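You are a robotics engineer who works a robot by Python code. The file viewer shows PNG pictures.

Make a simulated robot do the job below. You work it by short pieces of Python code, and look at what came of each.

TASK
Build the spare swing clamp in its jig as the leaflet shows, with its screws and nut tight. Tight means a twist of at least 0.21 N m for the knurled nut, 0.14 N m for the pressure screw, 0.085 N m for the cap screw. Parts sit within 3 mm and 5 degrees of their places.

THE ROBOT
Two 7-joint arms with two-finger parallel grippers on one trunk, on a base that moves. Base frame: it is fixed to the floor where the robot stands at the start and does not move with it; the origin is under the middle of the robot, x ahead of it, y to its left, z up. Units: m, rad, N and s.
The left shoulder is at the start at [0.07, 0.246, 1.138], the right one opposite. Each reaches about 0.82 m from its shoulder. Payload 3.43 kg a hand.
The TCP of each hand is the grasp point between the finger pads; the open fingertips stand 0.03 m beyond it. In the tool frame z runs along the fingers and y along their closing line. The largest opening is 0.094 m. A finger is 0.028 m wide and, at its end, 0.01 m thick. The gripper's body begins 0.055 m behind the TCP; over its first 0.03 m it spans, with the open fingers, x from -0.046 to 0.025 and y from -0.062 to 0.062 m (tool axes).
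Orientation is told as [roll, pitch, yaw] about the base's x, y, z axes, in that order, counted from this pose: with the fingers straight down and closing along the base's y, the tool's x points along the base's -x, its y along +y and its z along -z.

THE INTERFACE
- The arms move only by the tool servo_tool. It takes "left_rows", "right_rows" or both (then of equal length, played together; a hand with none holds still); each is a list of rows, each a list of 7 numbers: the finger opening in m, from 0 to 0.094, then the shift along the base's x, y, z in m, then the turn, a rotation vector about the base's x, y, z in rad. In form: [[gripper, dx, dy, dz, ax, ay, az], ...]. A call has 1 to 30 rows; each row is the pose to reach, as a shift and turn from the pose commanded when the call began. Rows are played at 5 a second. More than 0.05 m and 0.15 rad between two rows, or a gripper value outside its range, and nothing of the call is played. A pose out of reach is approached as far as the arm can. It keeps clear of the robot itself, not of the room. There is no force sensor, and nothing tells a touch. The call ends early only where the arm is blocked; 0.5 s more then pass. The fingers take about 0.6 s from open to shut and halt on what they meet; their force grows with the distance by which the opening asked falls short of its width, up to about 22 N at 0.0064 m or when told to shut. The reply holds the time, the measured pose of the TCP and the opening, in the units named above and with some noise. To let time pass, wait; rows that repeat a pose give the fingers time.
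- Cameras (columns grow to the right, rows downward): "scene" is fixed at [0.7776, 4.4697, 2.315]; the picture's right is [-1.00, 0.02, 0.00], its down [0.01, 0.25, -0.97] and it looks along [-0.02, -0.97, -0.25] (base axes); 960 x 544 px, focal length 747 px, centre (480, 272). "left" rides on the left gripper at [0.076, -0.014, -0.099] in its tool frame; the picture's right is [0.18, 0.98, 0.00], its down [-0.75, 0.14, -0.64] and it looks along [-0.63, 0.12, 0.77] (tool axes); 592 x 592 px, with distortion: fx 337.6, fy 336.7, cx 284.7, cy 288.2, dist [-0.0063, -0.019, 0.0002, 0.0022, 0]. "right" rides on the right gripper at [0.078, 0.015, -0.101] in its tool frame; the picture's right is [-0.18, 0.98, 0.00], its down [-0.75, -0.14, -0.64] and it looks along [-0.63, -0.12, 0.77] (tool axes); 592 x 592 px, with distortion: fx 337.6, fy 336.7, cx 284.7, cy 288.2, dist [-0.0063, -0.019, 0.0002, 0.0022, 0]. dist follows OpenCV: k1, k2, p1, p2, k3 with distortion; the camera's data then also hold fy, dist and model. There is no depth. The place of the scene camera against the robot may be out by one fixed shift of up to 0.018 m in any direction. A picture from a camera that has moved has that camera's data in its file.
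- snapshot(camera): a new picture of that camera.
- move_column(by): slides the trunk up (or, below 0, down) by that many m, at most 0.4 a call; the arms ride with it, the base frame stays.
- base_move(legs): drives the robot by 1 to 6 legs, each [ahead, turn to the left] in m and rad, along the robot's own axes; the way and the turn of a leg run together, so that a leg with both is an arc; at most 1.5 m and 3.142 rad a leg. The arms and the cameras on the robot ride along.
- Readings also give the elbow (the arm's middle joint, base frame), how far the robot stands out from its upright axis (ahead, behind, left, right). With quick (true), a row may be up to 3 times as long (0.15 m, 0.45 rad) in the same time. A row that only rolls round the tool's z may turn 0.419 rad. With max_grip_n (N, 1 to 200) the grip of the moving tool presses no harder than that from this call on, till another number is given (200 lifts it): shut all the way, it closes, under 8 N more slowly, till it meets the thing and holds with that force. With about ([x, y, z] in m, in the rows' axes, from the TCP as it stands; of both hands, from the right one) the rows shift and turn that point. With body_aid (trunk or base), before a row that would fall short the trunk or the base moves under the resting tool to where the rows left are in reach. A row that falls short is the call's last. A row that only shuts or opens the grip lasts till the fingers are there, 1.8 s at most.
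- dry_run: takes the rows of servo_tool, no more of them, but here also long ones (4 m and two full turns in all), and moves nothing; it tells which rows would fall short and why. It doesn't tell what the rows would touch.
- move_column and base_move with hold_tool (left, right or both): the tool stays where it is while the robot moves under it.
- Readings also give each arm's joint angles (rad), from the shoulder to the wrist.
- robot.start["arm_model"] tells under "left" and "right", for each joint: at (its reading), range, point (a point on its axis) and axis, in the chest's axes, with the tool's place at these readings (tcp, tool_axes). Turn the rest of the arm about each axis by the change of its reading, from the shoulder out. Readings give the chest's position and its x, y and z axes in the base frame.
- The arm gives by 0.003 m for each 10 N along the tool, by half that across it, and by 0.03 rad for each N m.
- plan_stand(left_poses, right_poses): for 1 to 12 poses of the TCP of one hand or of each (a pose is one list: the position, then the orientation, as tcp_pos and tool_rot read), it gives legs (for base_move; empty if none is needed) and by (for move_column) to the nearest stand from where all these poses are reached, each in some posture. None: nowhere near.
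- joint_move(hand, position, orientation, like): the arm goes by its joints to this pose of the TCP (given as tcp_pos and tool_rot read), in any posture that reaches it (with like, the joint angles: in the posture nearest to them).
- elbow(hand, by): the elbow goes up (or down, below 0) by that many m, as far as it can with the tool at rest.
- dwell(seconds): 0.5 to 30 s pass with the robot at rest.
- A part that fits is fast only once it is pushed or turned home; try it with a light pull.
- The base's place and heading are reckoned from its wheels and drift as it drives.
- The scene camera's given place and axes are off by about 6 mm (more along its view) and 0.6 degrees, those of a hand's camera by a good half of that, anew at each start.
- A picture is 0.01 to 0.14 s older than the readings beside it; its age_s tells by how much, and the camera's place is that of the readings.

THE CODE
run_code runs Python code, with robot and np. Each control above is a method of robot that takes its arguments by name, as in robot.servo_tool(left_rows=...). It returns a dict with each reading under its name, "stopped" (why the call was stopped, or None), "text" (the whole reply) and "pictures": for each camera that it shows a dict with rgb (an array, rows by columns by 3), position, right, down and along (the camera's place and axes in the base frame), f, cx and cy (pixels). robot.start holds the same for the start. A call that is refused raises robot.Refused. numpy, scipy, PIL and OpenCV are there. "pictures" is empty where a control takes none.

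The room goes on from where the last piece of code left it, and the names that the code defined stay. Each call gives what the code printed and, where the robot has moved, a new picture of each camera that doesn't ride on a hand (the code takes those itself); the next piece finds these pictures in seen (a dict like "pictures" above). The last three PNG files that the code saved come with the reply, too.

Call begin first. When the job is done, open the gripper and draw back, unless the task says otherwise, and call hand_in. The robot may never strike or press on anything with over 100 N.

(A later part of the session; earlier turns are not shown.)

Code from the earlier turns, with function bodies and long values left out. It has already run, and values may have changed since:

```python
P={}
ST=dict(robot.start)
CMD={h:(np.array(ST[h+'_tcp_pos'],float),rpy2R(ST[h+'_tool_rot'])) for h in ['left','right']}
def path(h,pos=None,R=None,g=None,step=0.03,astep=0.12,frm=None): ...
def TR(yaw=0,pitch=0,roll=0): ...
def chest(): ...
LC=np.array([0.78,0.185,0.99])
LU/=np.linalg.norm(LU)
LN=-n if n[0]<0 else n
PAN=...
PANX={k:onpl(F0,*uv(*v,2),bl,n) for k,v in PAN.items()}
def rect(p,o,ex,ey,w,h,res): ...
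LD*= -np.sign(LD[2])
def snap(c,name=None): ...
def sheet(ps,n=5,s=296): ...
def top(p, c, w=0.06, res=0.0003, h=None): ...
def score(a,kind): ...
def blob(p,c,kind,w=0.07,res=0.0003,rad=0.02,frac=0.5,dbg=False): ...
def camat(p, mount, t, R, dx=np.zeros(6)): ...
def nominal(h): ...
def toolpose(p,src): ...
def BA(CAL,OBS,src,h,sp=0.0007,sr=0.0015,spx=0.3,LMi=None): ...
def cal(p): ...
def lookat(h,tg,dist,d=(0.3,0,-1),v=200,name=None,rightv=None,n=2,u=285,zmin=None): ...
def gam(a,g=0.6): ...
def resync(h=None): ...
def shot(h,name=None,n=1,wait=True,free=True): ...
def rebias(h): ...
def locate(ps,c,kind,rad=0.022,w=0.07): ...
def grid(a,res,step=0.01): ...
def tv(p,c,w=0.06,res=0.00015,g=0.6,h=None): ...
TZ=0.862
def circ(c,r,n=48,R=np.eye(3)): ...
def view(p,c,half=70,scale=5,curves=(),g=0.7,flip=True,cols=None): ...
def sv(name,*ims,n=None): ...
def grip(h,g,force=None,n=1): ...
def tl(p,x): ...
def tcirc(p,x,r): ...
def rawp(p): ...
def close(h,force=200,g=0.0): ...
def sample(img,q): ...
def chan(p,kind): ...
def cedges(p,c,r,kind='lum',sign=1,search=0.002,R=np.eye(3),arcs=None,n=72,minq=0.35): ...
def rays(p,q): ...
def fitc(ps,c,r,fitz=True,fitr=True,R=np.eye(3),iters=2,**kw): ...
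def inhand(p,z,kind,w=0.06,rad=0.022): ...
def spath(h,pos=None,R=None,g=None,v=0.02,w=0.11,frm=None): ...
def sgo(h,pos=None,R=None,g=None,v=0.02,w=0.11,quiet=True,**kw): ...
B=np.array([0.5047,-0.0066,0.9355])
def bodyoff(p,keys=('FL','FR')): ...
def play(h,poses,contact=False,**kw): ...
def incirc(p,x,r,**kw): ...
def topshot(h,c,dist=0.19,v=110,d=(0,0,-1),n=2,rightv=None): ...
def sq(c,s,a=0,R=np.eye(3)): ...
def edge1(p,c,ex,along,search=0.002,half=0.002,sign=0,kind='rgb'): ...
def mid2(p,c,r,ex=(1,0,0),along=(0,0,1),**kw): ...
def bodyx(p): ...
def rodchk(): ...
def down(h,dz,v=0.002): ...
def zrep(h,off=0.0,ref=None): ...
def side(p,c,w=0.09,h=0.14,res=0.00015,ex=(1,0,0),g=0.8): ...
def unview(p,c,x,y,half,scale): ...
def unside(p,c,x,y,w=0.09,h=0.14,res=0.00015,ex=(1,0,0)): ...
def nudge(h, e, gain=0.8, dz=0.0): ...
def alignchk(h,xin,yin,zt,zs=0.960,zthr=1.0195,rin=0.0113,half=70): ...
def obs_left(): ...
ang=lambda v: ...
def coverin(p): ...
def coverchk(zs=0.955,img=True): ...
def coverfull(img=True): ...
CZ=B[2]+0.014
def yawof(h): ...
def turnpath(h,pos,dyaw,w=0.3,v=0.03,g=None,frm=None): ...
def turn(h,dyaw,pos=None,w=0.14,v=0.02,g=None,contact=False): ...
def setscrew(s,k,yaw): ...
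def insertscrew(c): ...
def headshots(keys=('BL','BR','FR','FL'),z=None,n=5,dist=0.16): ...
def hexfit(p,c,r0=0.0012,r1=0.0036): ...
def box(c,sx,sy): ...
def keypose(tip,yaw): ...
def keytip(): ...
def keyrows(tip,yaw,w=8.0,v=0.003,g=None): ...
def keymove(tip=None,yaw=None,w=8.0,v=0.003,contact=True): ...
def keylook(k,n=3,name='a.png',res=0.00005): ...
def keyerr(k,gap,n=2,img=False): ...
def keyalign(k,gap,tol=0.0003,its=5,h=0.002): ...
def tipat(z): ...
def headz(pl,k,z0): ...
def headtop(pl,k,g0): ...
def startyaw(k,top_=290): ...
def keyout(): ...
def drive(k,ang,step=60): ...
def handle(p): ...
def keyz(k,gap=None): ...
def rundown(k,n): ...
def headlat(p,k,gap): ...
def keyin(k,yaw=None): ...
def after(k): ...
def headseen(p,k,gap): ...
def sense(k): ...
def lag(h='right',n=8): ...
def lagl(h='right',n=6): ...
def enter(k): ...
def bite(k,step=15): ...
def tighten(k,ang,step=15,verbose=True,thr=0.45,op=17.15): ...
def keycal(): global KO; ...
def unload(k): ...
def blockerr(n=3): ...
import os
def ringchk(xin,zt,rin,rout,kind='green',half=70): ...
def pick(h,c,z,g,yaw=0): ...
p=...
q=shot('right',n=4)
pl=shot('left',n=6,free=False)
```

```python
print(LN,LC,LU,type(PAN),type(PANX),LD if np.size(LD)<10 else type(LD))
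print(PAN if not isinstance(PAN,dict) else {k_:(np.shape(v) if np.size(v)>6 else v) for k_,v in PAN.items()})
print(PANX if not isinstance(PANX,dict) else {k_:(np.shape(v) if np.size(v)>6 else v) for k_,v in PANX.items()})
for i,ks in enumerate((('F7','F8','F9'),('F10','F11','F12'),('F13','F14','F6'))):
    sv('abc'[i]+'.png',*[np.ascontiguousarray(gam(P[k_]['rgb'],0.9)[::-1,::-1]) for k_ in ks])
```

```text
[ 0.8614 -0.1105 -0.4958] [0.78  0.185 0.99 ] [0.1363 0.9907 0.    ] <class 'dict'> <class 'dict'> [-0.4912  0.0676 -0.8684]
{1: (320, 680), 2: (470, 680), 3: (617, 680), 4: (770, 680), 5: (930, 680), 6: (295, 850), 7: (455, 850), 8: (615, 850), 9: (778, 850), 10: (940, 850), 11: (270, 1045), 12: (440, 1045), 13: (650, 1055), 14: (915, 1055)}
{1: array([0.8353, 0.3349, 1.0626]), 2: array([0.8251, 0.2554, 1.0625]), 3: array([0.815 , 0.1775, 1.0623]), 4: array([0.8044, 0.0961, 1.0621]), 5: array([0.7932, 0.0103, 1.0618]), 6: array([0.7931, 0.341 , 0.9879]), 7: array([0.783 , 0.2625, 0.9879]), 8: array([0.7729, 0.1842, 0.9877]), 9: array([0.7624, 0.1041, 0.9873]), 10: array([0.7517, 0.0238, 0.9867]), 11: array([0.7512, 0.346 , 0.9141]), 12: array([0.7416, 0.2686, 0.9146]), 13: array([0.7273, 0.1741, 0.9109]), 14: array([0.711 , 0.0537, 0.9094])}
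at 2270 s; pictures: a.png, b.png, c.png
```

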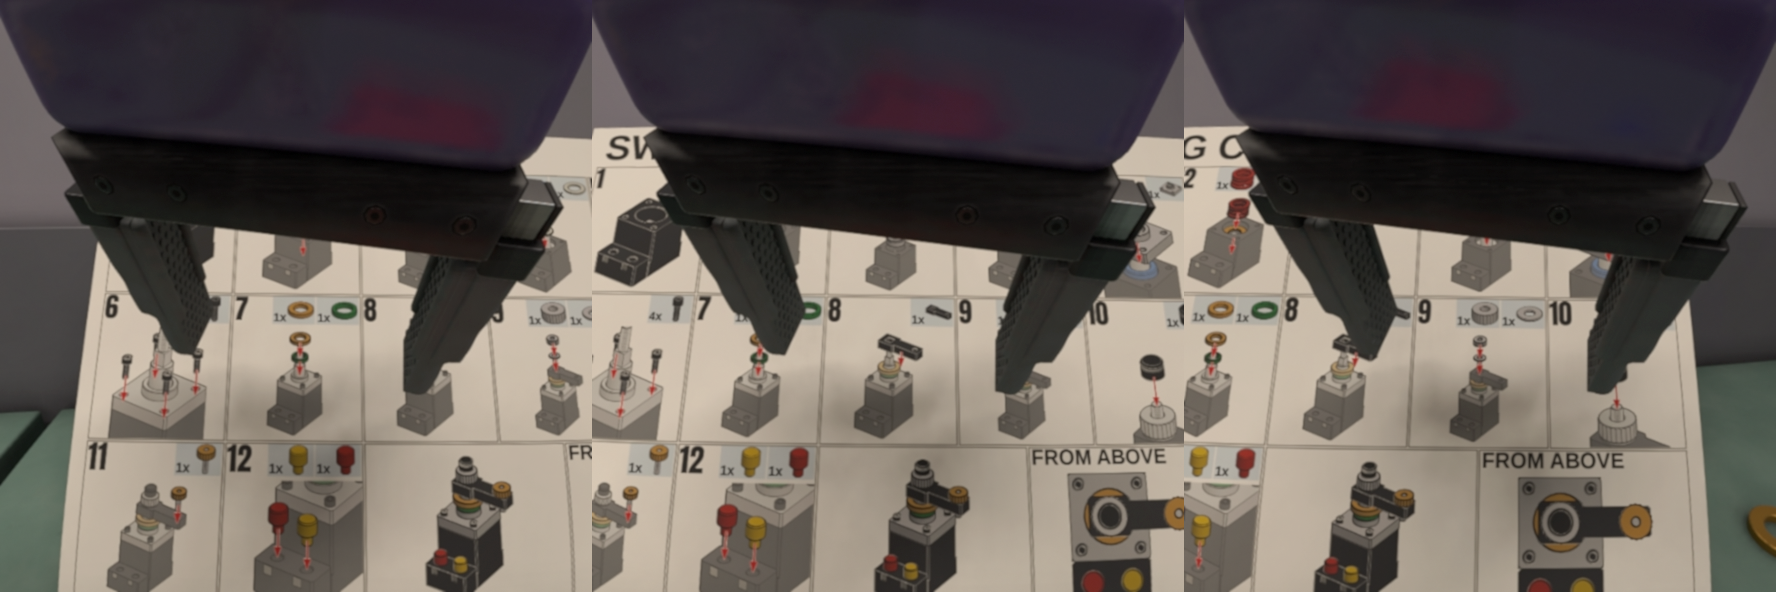

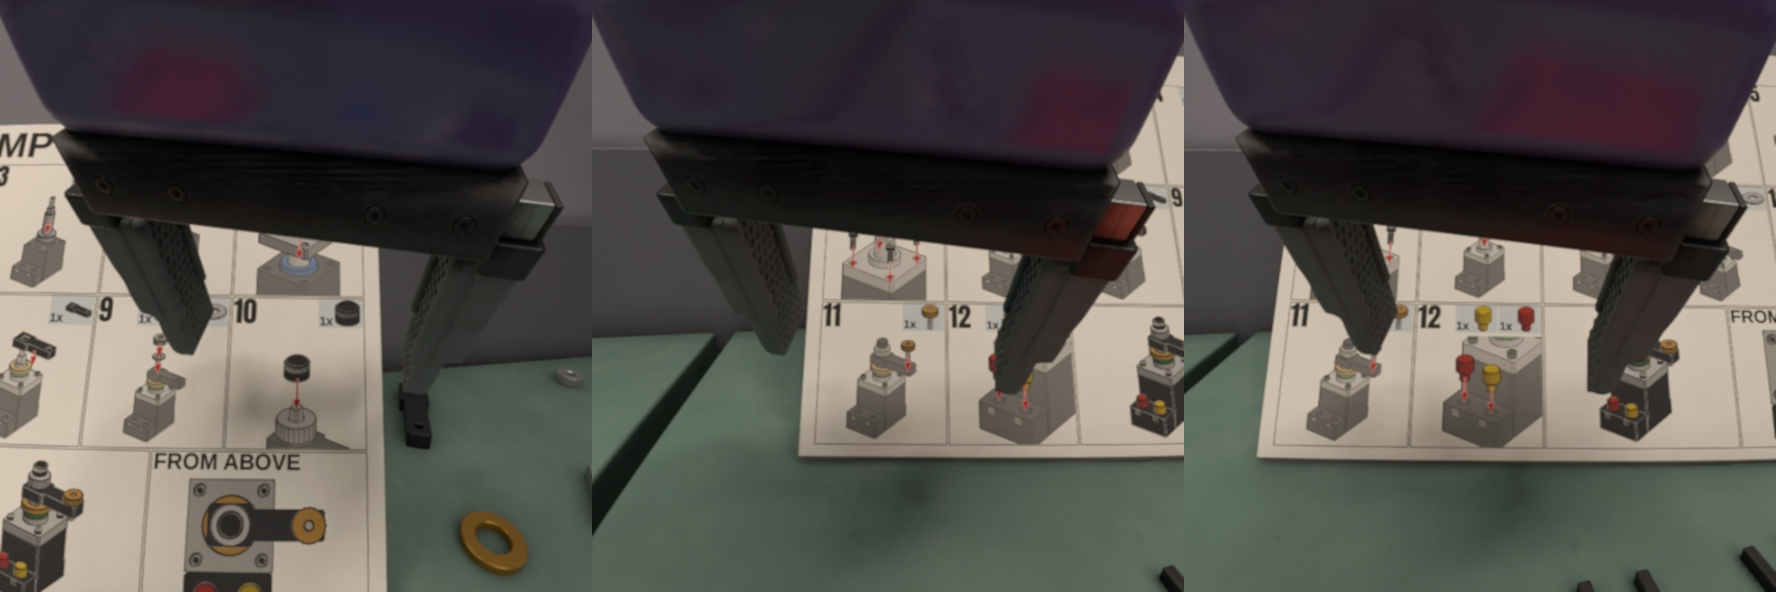

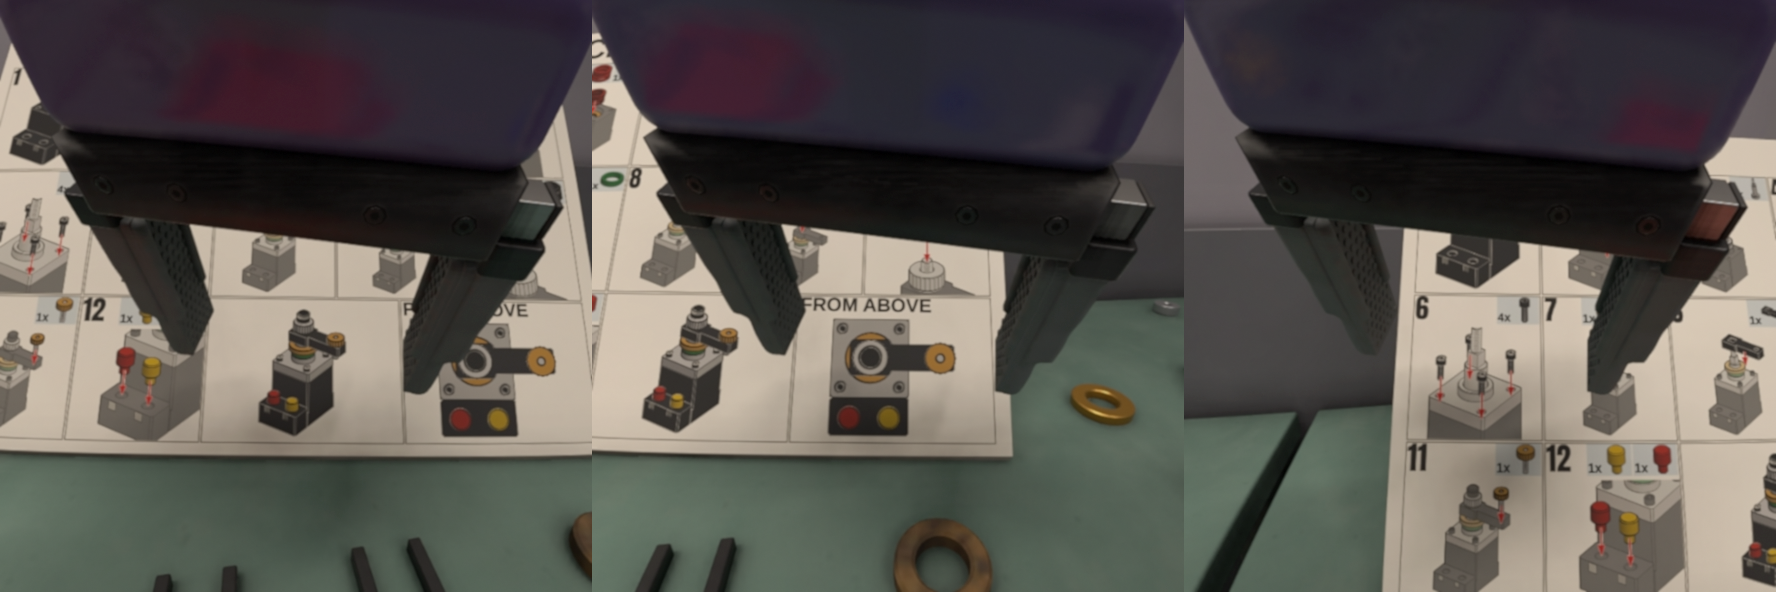

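```python
sgo('right',[0.49,-0.10,1.085],v=0.02);turn('right',270)
print(yawof('right'))
sgo('right',[0.505,-0.075,1.075],g=0.06,v=0.015);pq=shot('right',n=5)
sgo('right',[0.505,-0.04,1.075],v=0.015);pq2=shot('right',n=5)
c=np.r_[0.506,-0.007,0.9945]
sv('a.png',tv(pq,c,0.05,0.00006),tv(pq2,c,0.05,0.00006))
sv('b.png',tv(pq,np.r_[c[:2],CZ],0.1,0.00012),gam(pq['rgb'],0.7))
```

```text
-90.0
at 2283 s; pictures: scene, a.png, b.png
```

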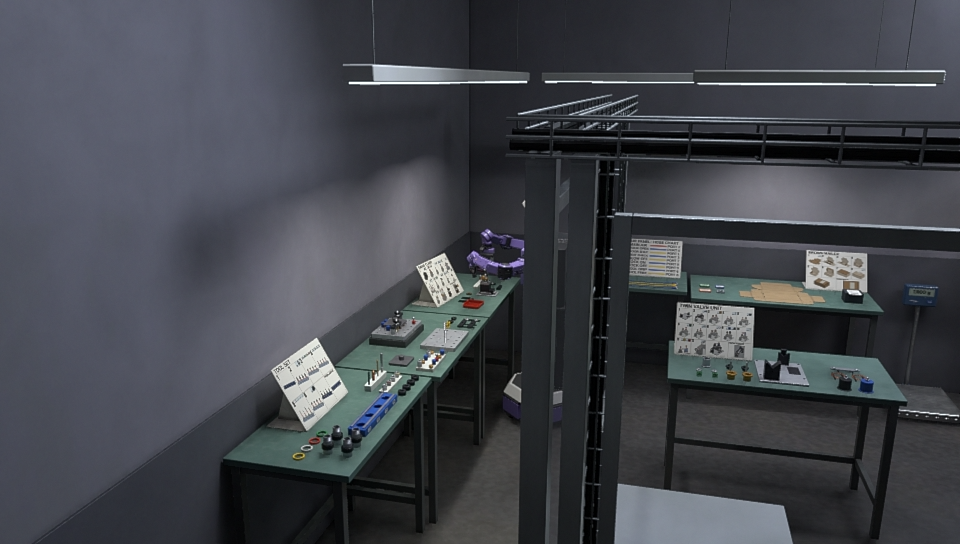

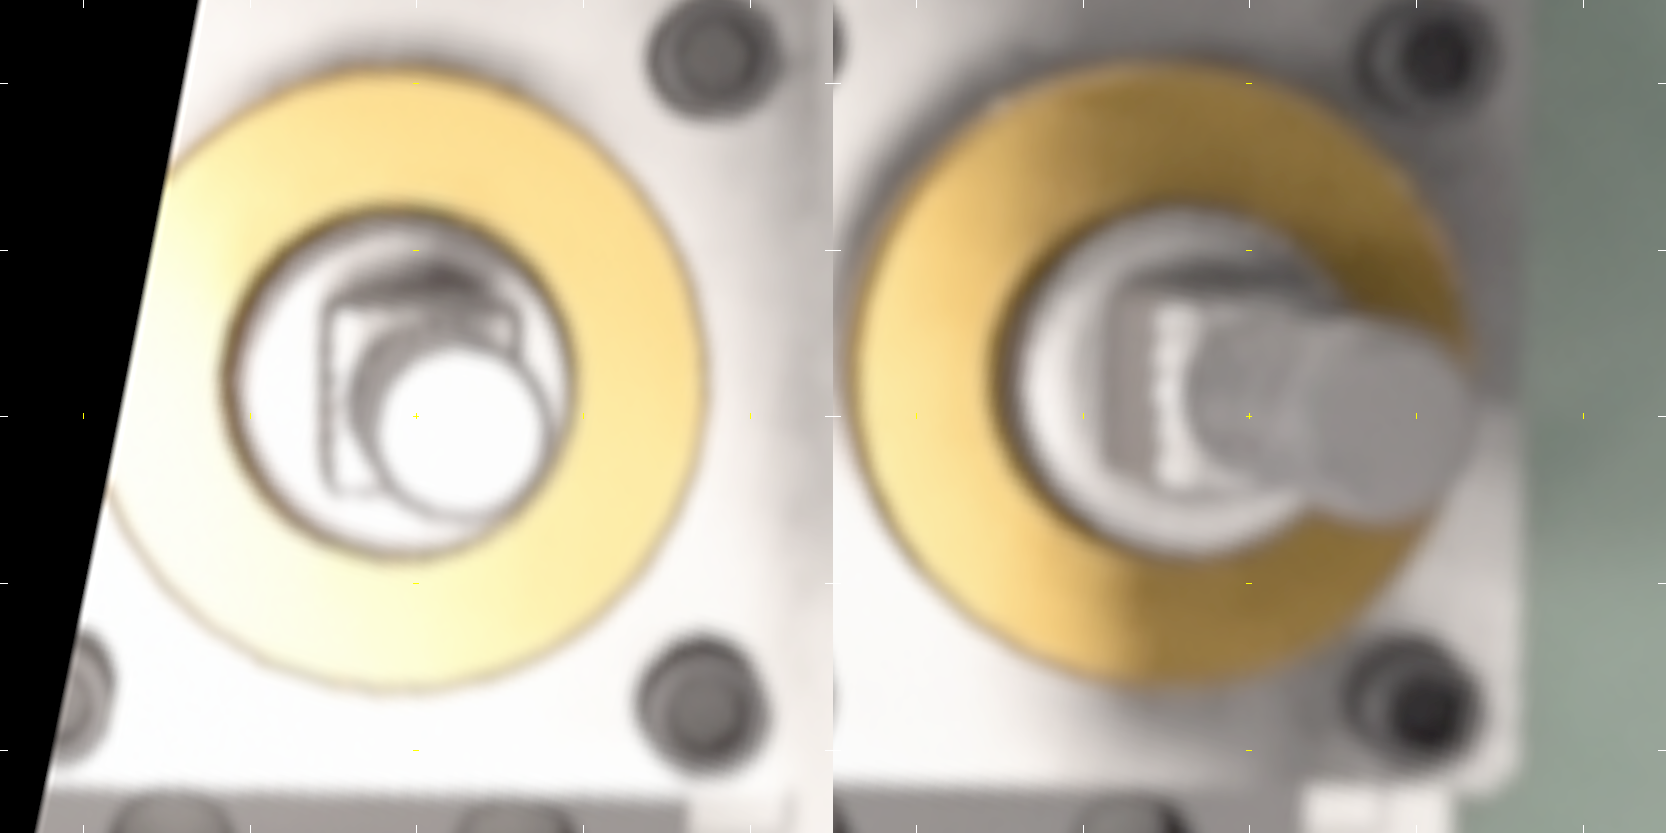

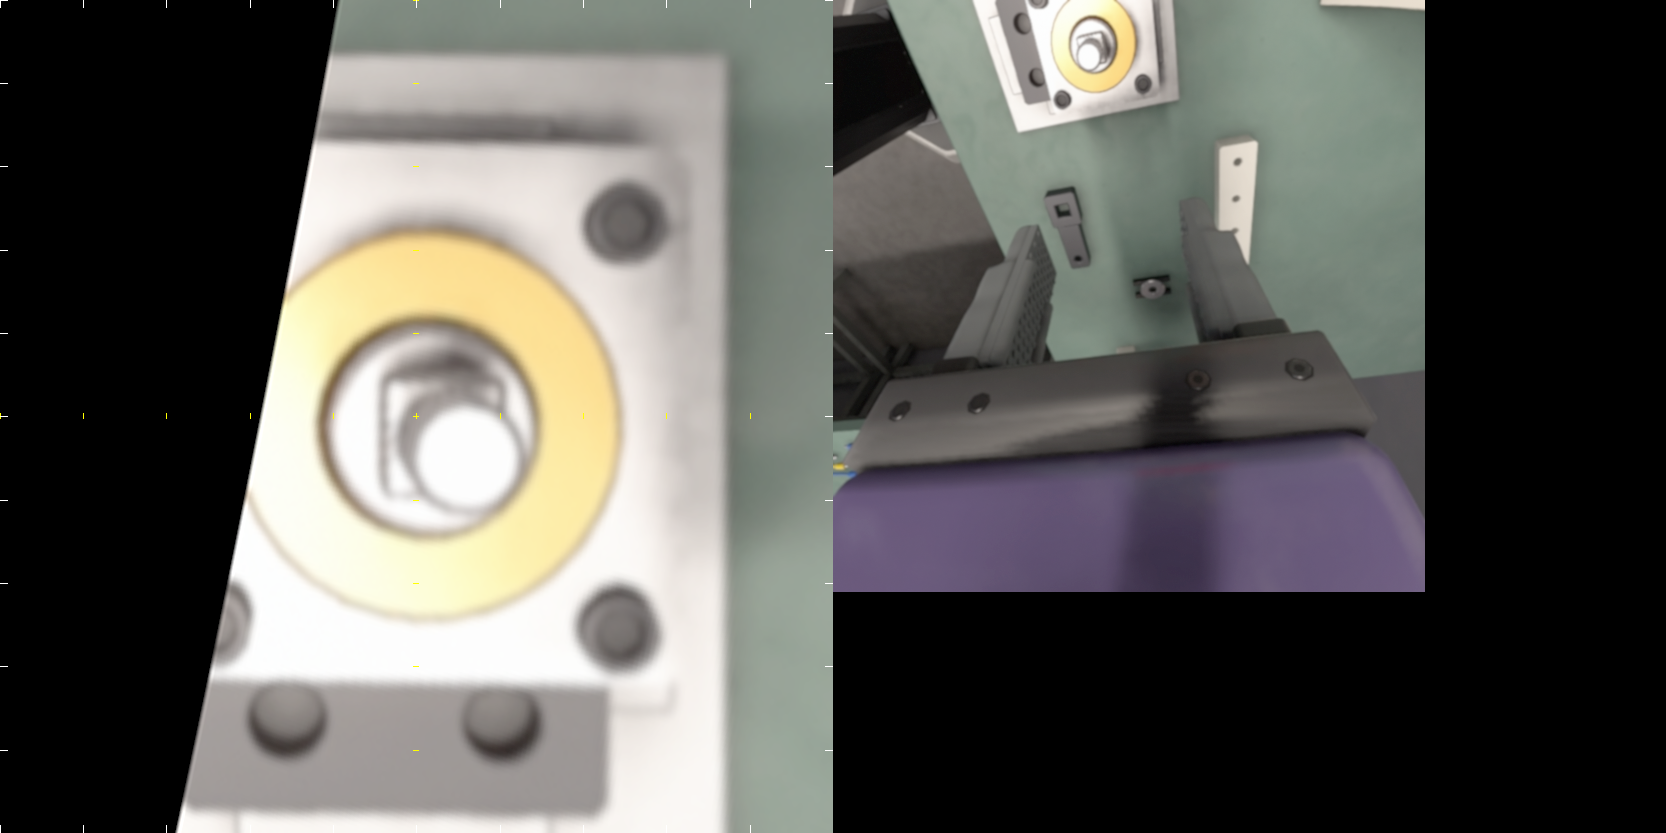

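```python
SQ=np.array([0.507,-0.0074,0.9945])
sgo('right',[0.44,-0.19,1.06],v=0.02);pa1=shot('right',n=3)
sgo('right',[0.44,-0.175,0.95],g=0.05,v=0.015);pa2=shot('right',n=4)
c=np.r_[0.44,-0.165,TZ+0.014]
sv('a.png',tv(pa1,c,0.11,0.00012,h=0.06),tv(pa2,c,0.11,0.00012,h=0.06));sv('b.png',gam(pa2['rgb'],0.7))
```

```text
at 2289 s; pictures: scene, a.png, b.png
```

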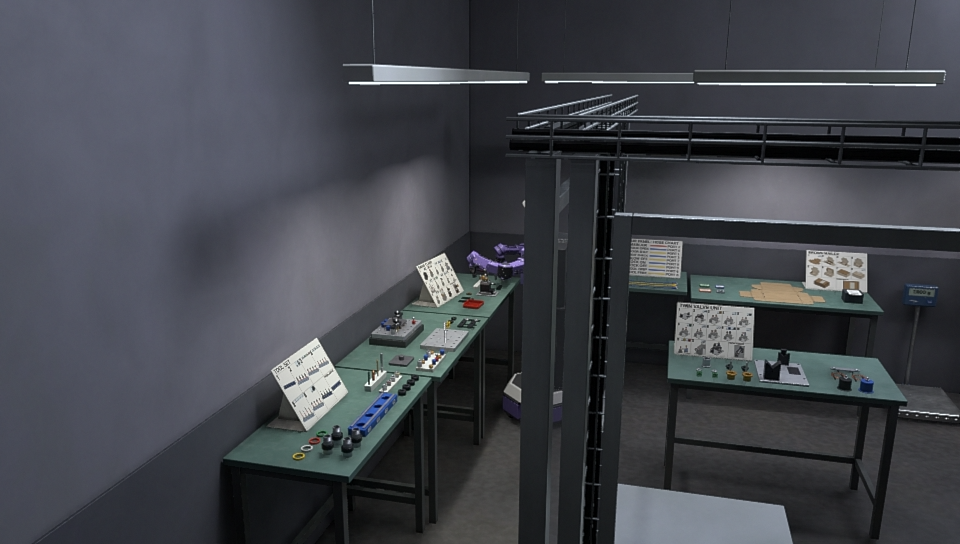

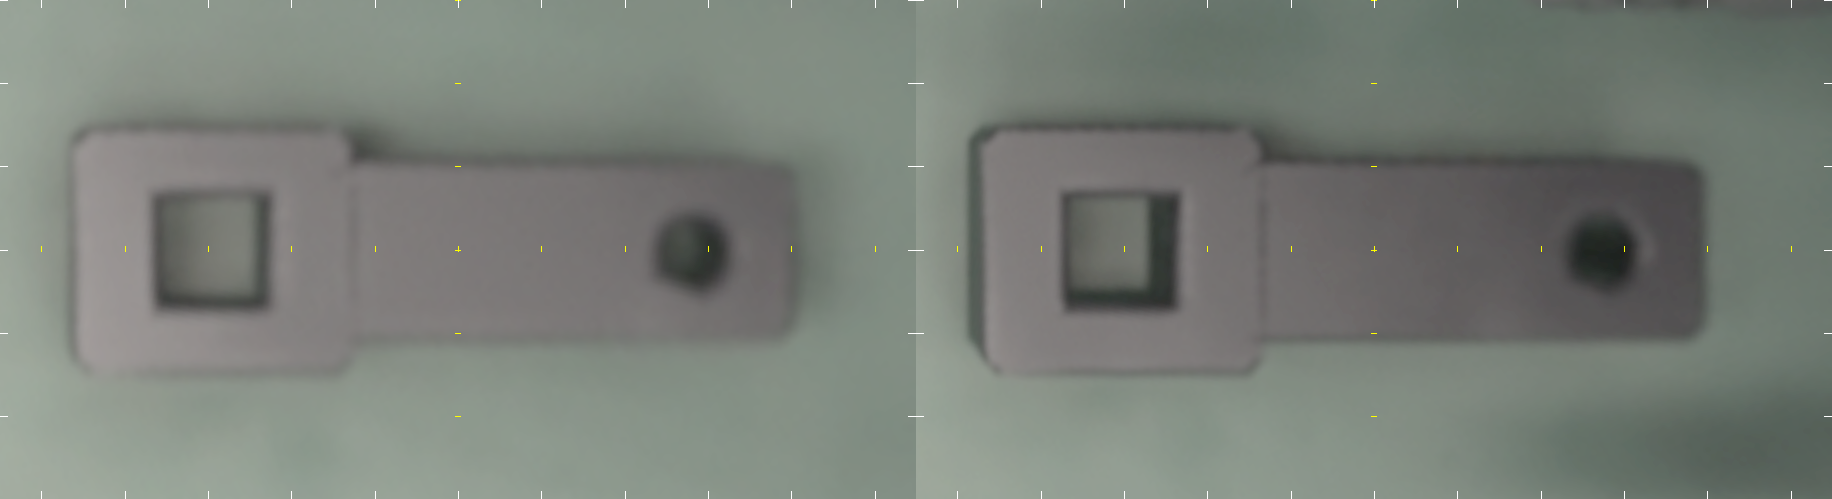

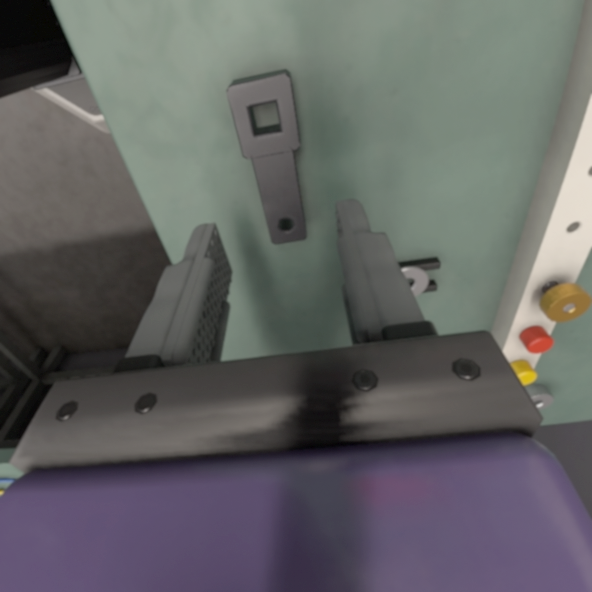

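```python
p=pick('right',np.array([0.4399,-0.169]),TZ+0.0315,0.04,270)
print(close('right'))
play('right',path('right',CMD['right'][0]+[0,0,0.015],step=0.002));q=shot('right',n=4,free=False)
def toolview(p,x,w=0.06,res=0.00008,g=0.6):
    t,R=p['tool'];return grid(gam(rect(p,tl(p,x),R[:,1],R[:,0],w,w,res),g),res)   # right = tool y, down = tool x
print(ST['right_opening']);sv('a.png',toolview(p,[0.034,0,0.018]),toolview(q,[0.034,0,0.018]))
```

```text
err above [-0.7 -0.2 -0.3]
at [ 0.4385 -0.1699  0.8947] tips above bench 2.7
0.0218
0.0218
at 2297 s; pictures: scene, a.png
```

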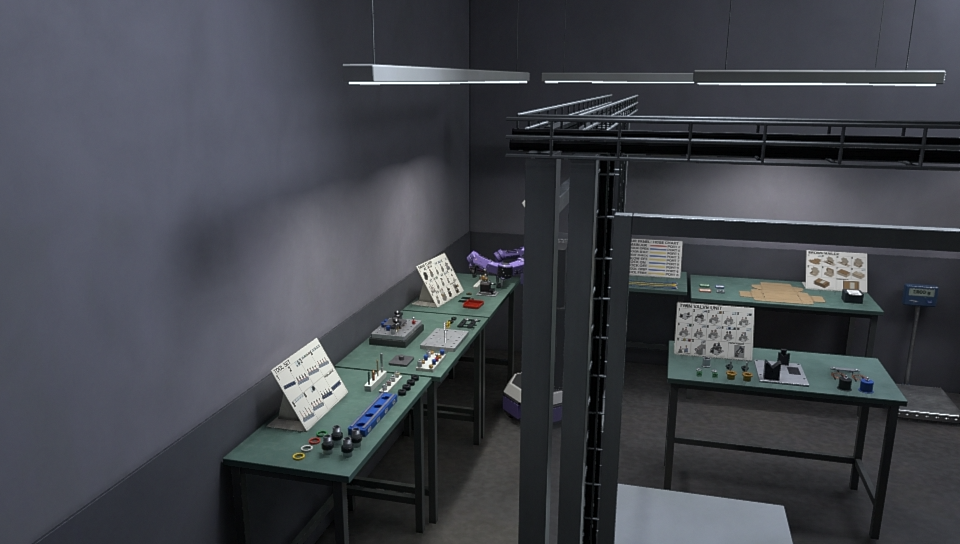

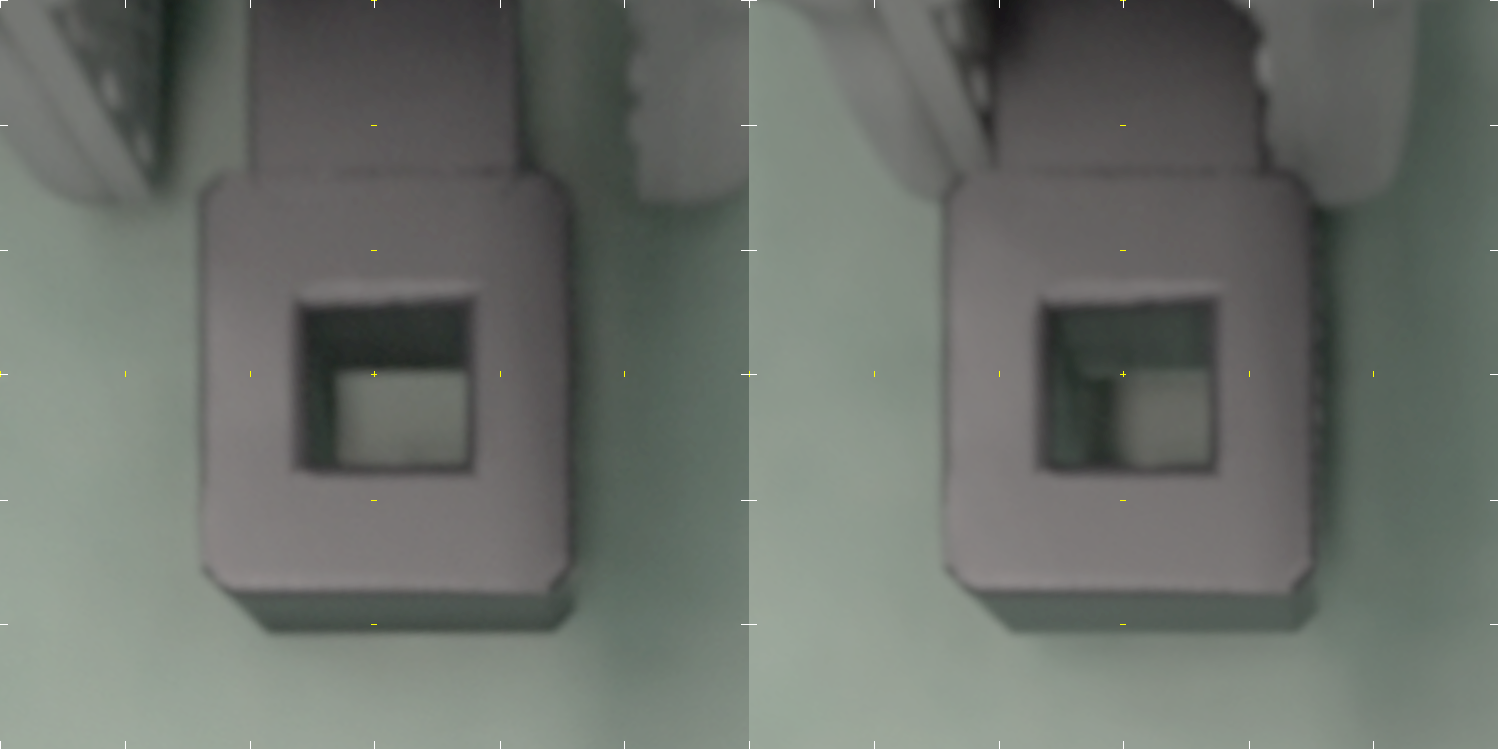

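```python
AHo=np.array([0.0343,0.0002,0.0187])
sgo('right',np.r_[CMD['right'][0][:2],1.068],v=0.012)
tp=SQ-TR(270)@AHo
sgo('right',np.r_[tp[:2],1.068],v=0.012)
def armchk():
    q=shot('right',n=4,free=False);pl=shot('left',n=5,wait=False,free=False);c=tl(q,AHo)
    print('hole-SQ',((c-SQ)*1000).round(2),'open',ST['right_opening'],'z',q['tool'][0][2].round(4),'cmd',CMD['right'][0].round(4))
    sv('a.png',toolview(q,AHo,w=0.05,res=0.00006),side(pl,np.r_[SQ[:2],c[2]-0.015],h=0.06,w=0.06,res=0.00007,ex=(-1,0,0)))
    return q,pl
q,pl=armchk();os.replace('a.png','b.png')
play('right',path('right',np.r_[CMD['right'][0][:2],1.058],step=0.002))
q,pl=armchk()
```

```text
hole-SQ [-1.16 -0.   54.62] open 0.0218 z 1.0679 cmd [ 0.5068 -0.0417  1.068 ]
hole-SQ [-1.58 -0.03 44.36] open 0.0218 z 1.0576 cmd [ 0.5068 -0.0417  1.058 ]
at 2307 s; pictures: scene, b.png, a.png
```

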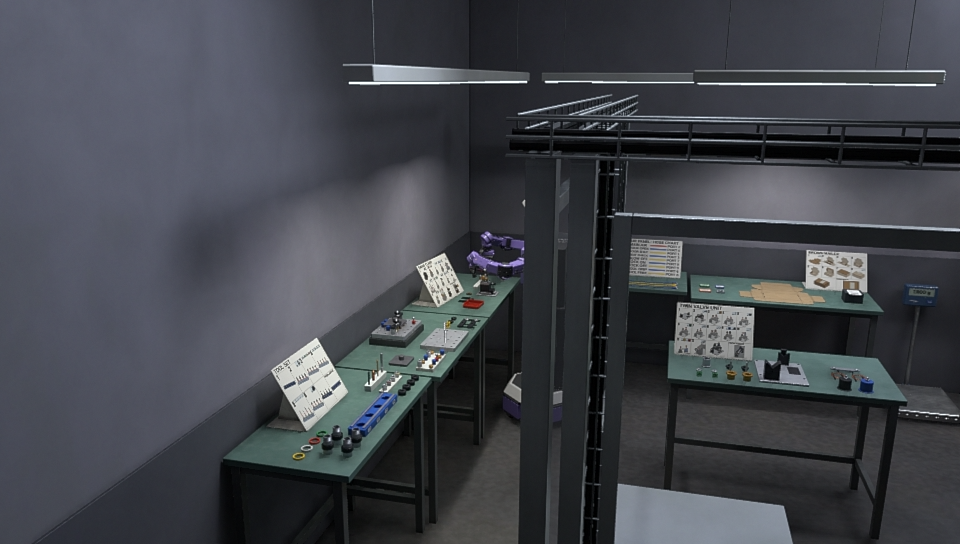

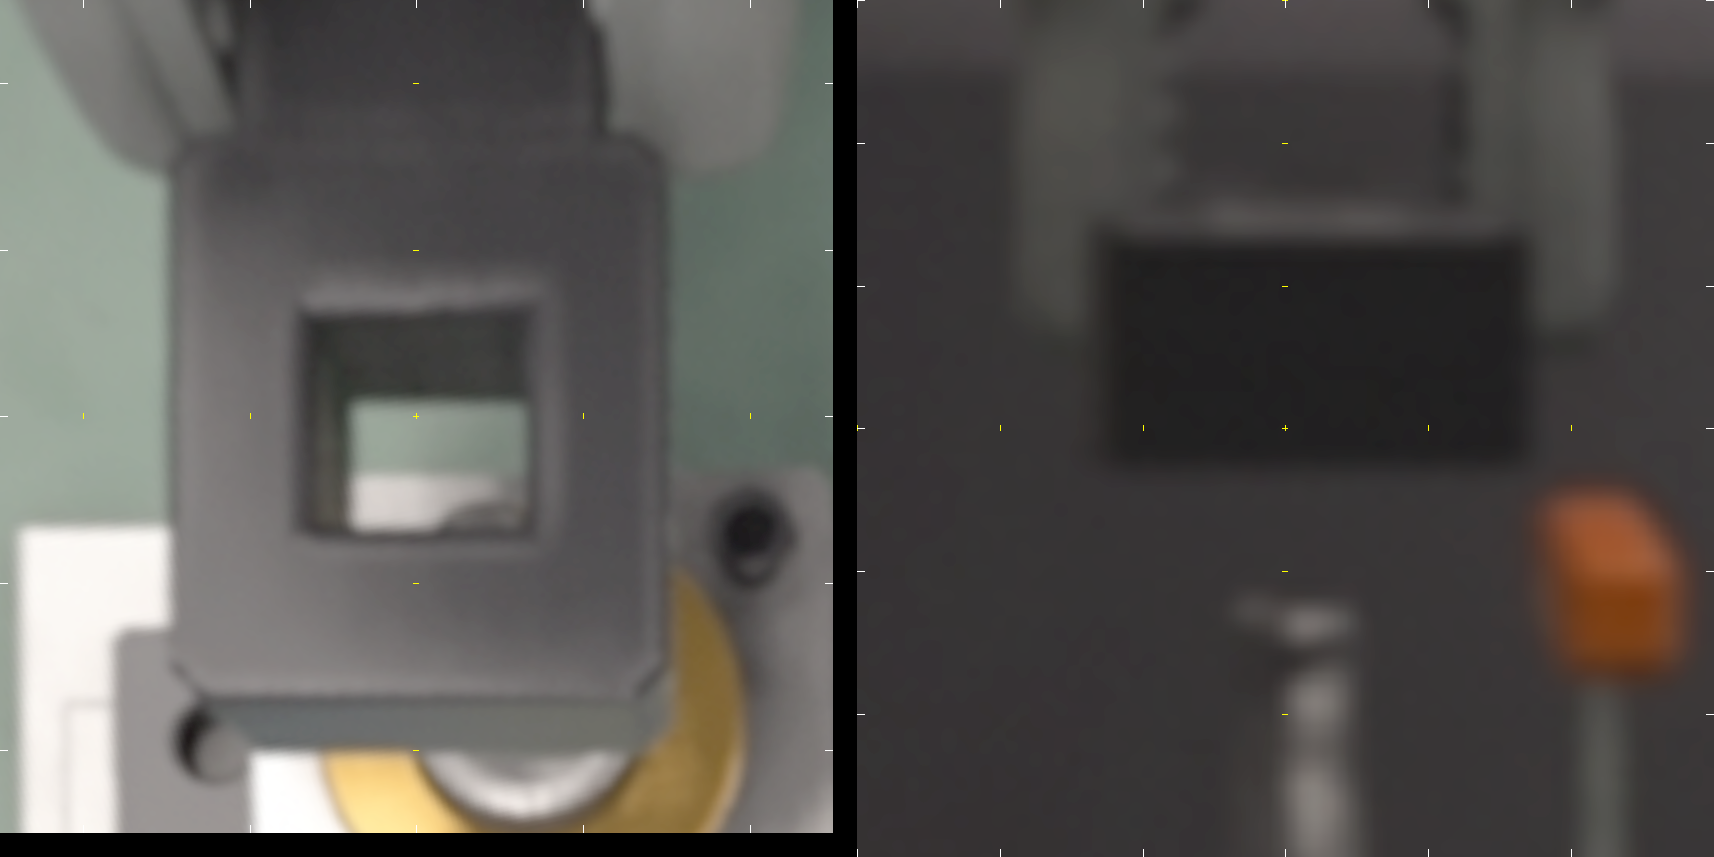

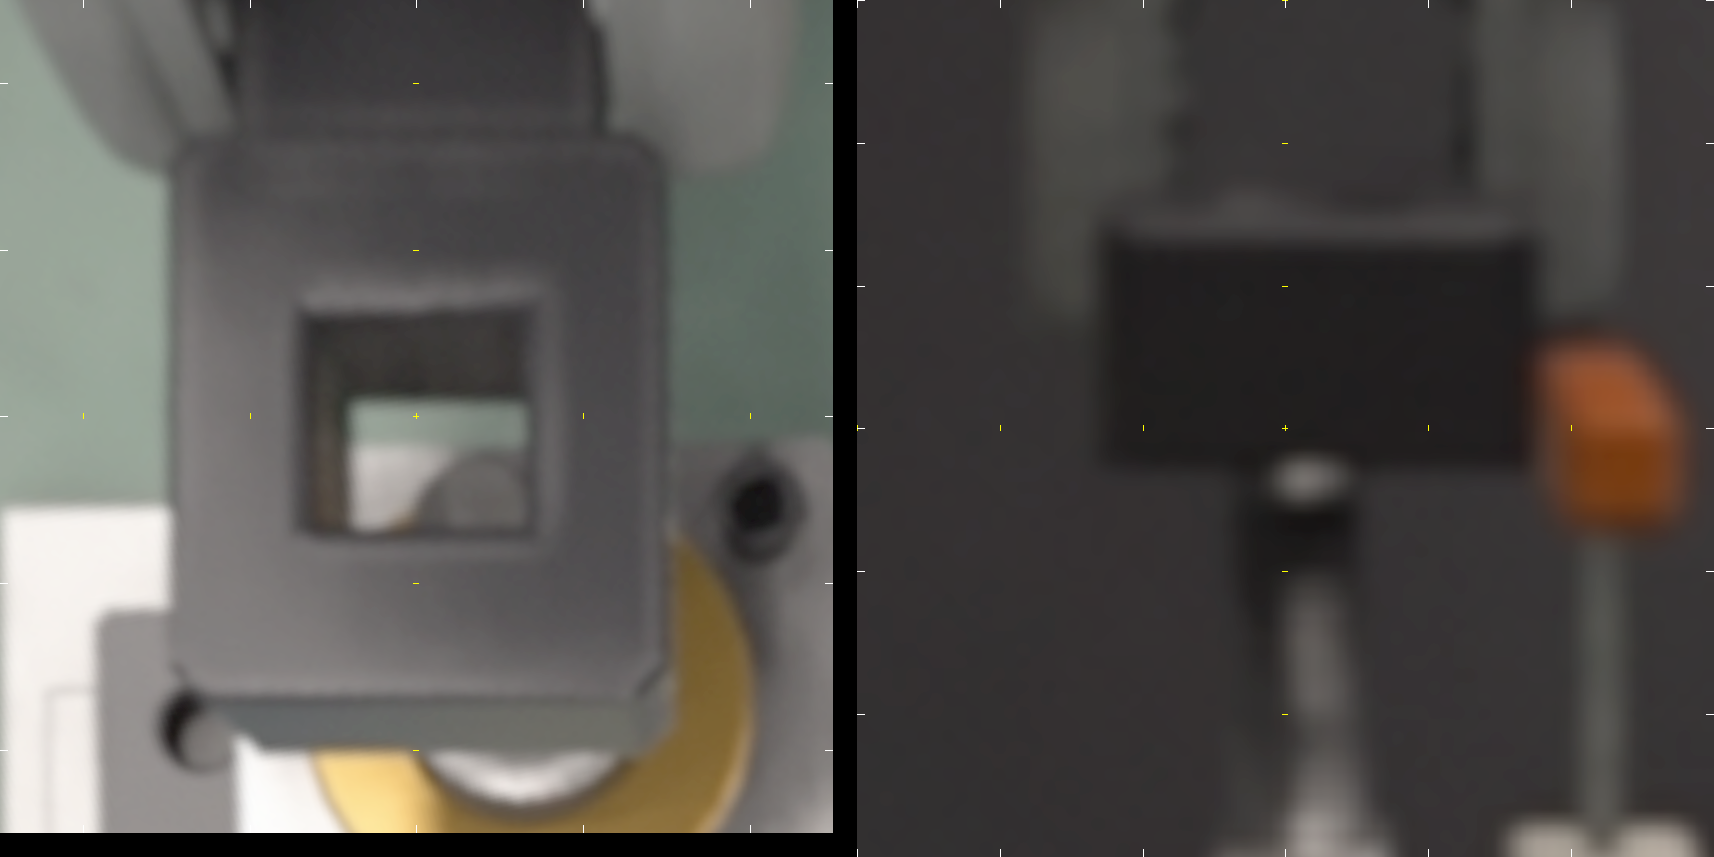

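```python
nudge('right',(-0.0013,-0.0008),gain=1.0)
play('right',path('right',np.r_[CMD['right'][0][:2],1.0412],step=0.0015))
q,pl=armchk()
```

```text
hole-SQ [ 1.24  0.11 27.84] open 0.0218 z 1.0411 cmd [ 0.5081 -0.0409  1.0412]
at 2311 s; pictures: scene, a.png
```

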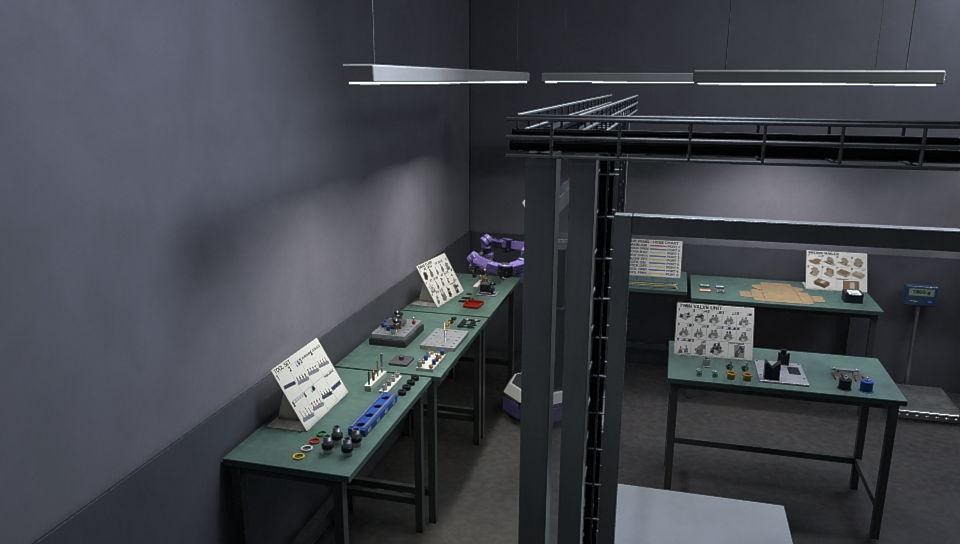

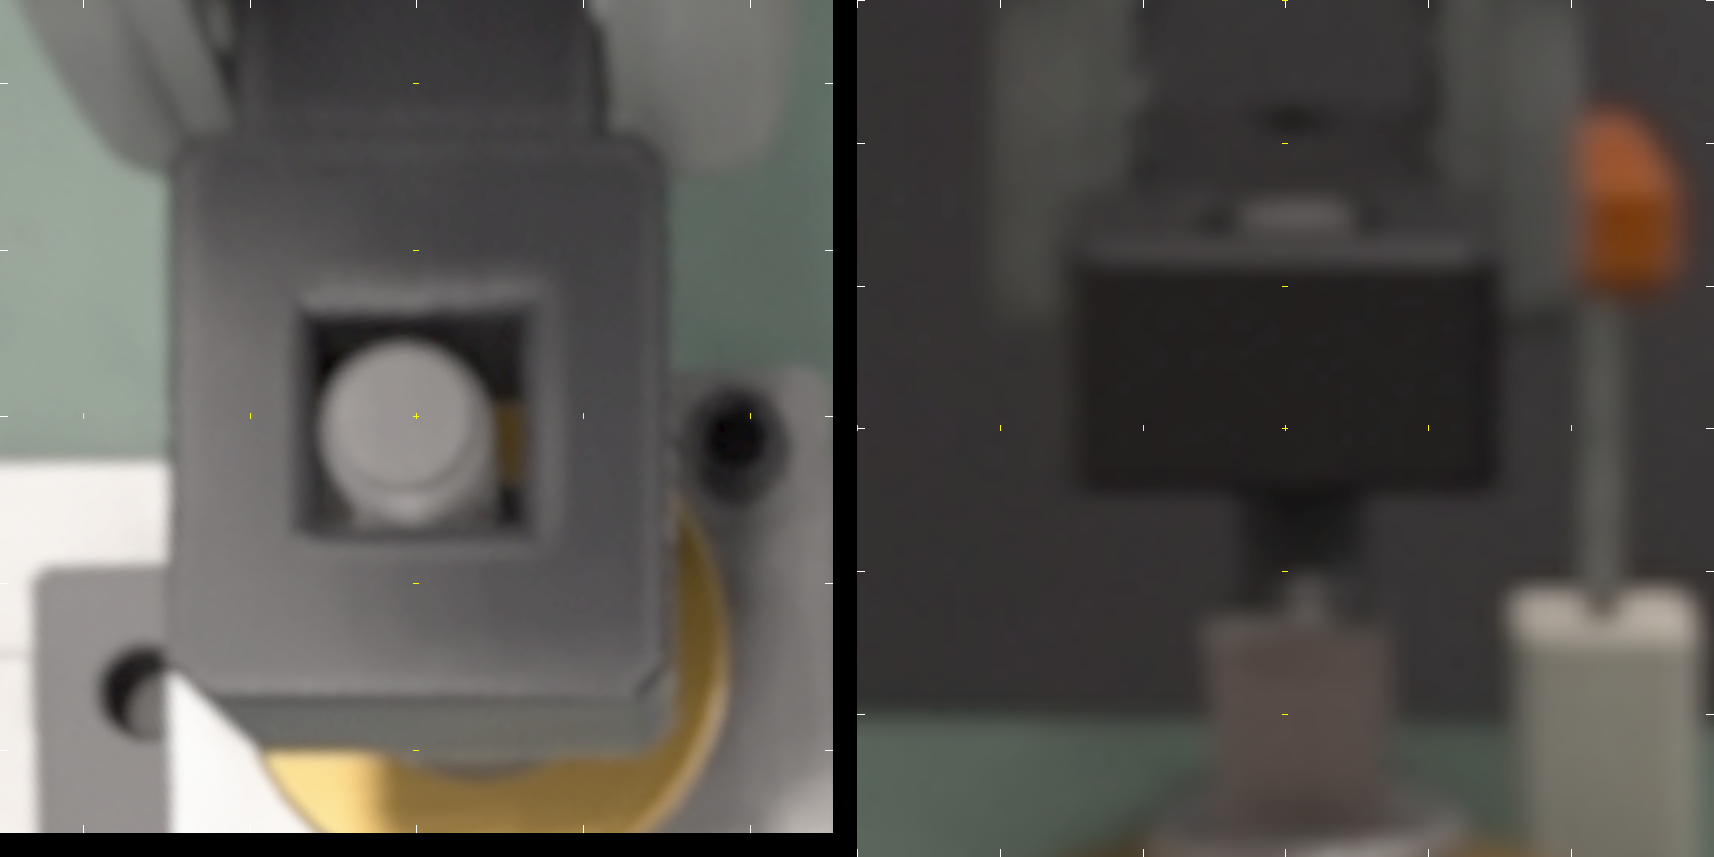

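```python
nudge('right',(0.0007,0.0),gain=1.0)
play('right',path('right',np.r_[CMD['right'][0][:2],1.031],step=0.0015))
q,pl=armchk();os.replace('a.png','b.png')
down('right',0.008,v=0.001);p=zrep('right',0.0327,0.9795)
q,pl=armchk()
```

```text
hole-SQ [-0.33 -0.81 17.66] open 0.0218 z 1.0309 cmd [ 0.5074 -0.0409  1.031 ]
z meas 11.2 cmd 10.8 dxy [-0.7  0.1] open 0.0218
hole-SQ [-0.3   0.86 10.17] open 0.0218 z 1.0234 cmd [ 0.5074 -0.0409  1.023 ]
at 2317 s; pictures: scene, b.png, a.png
```

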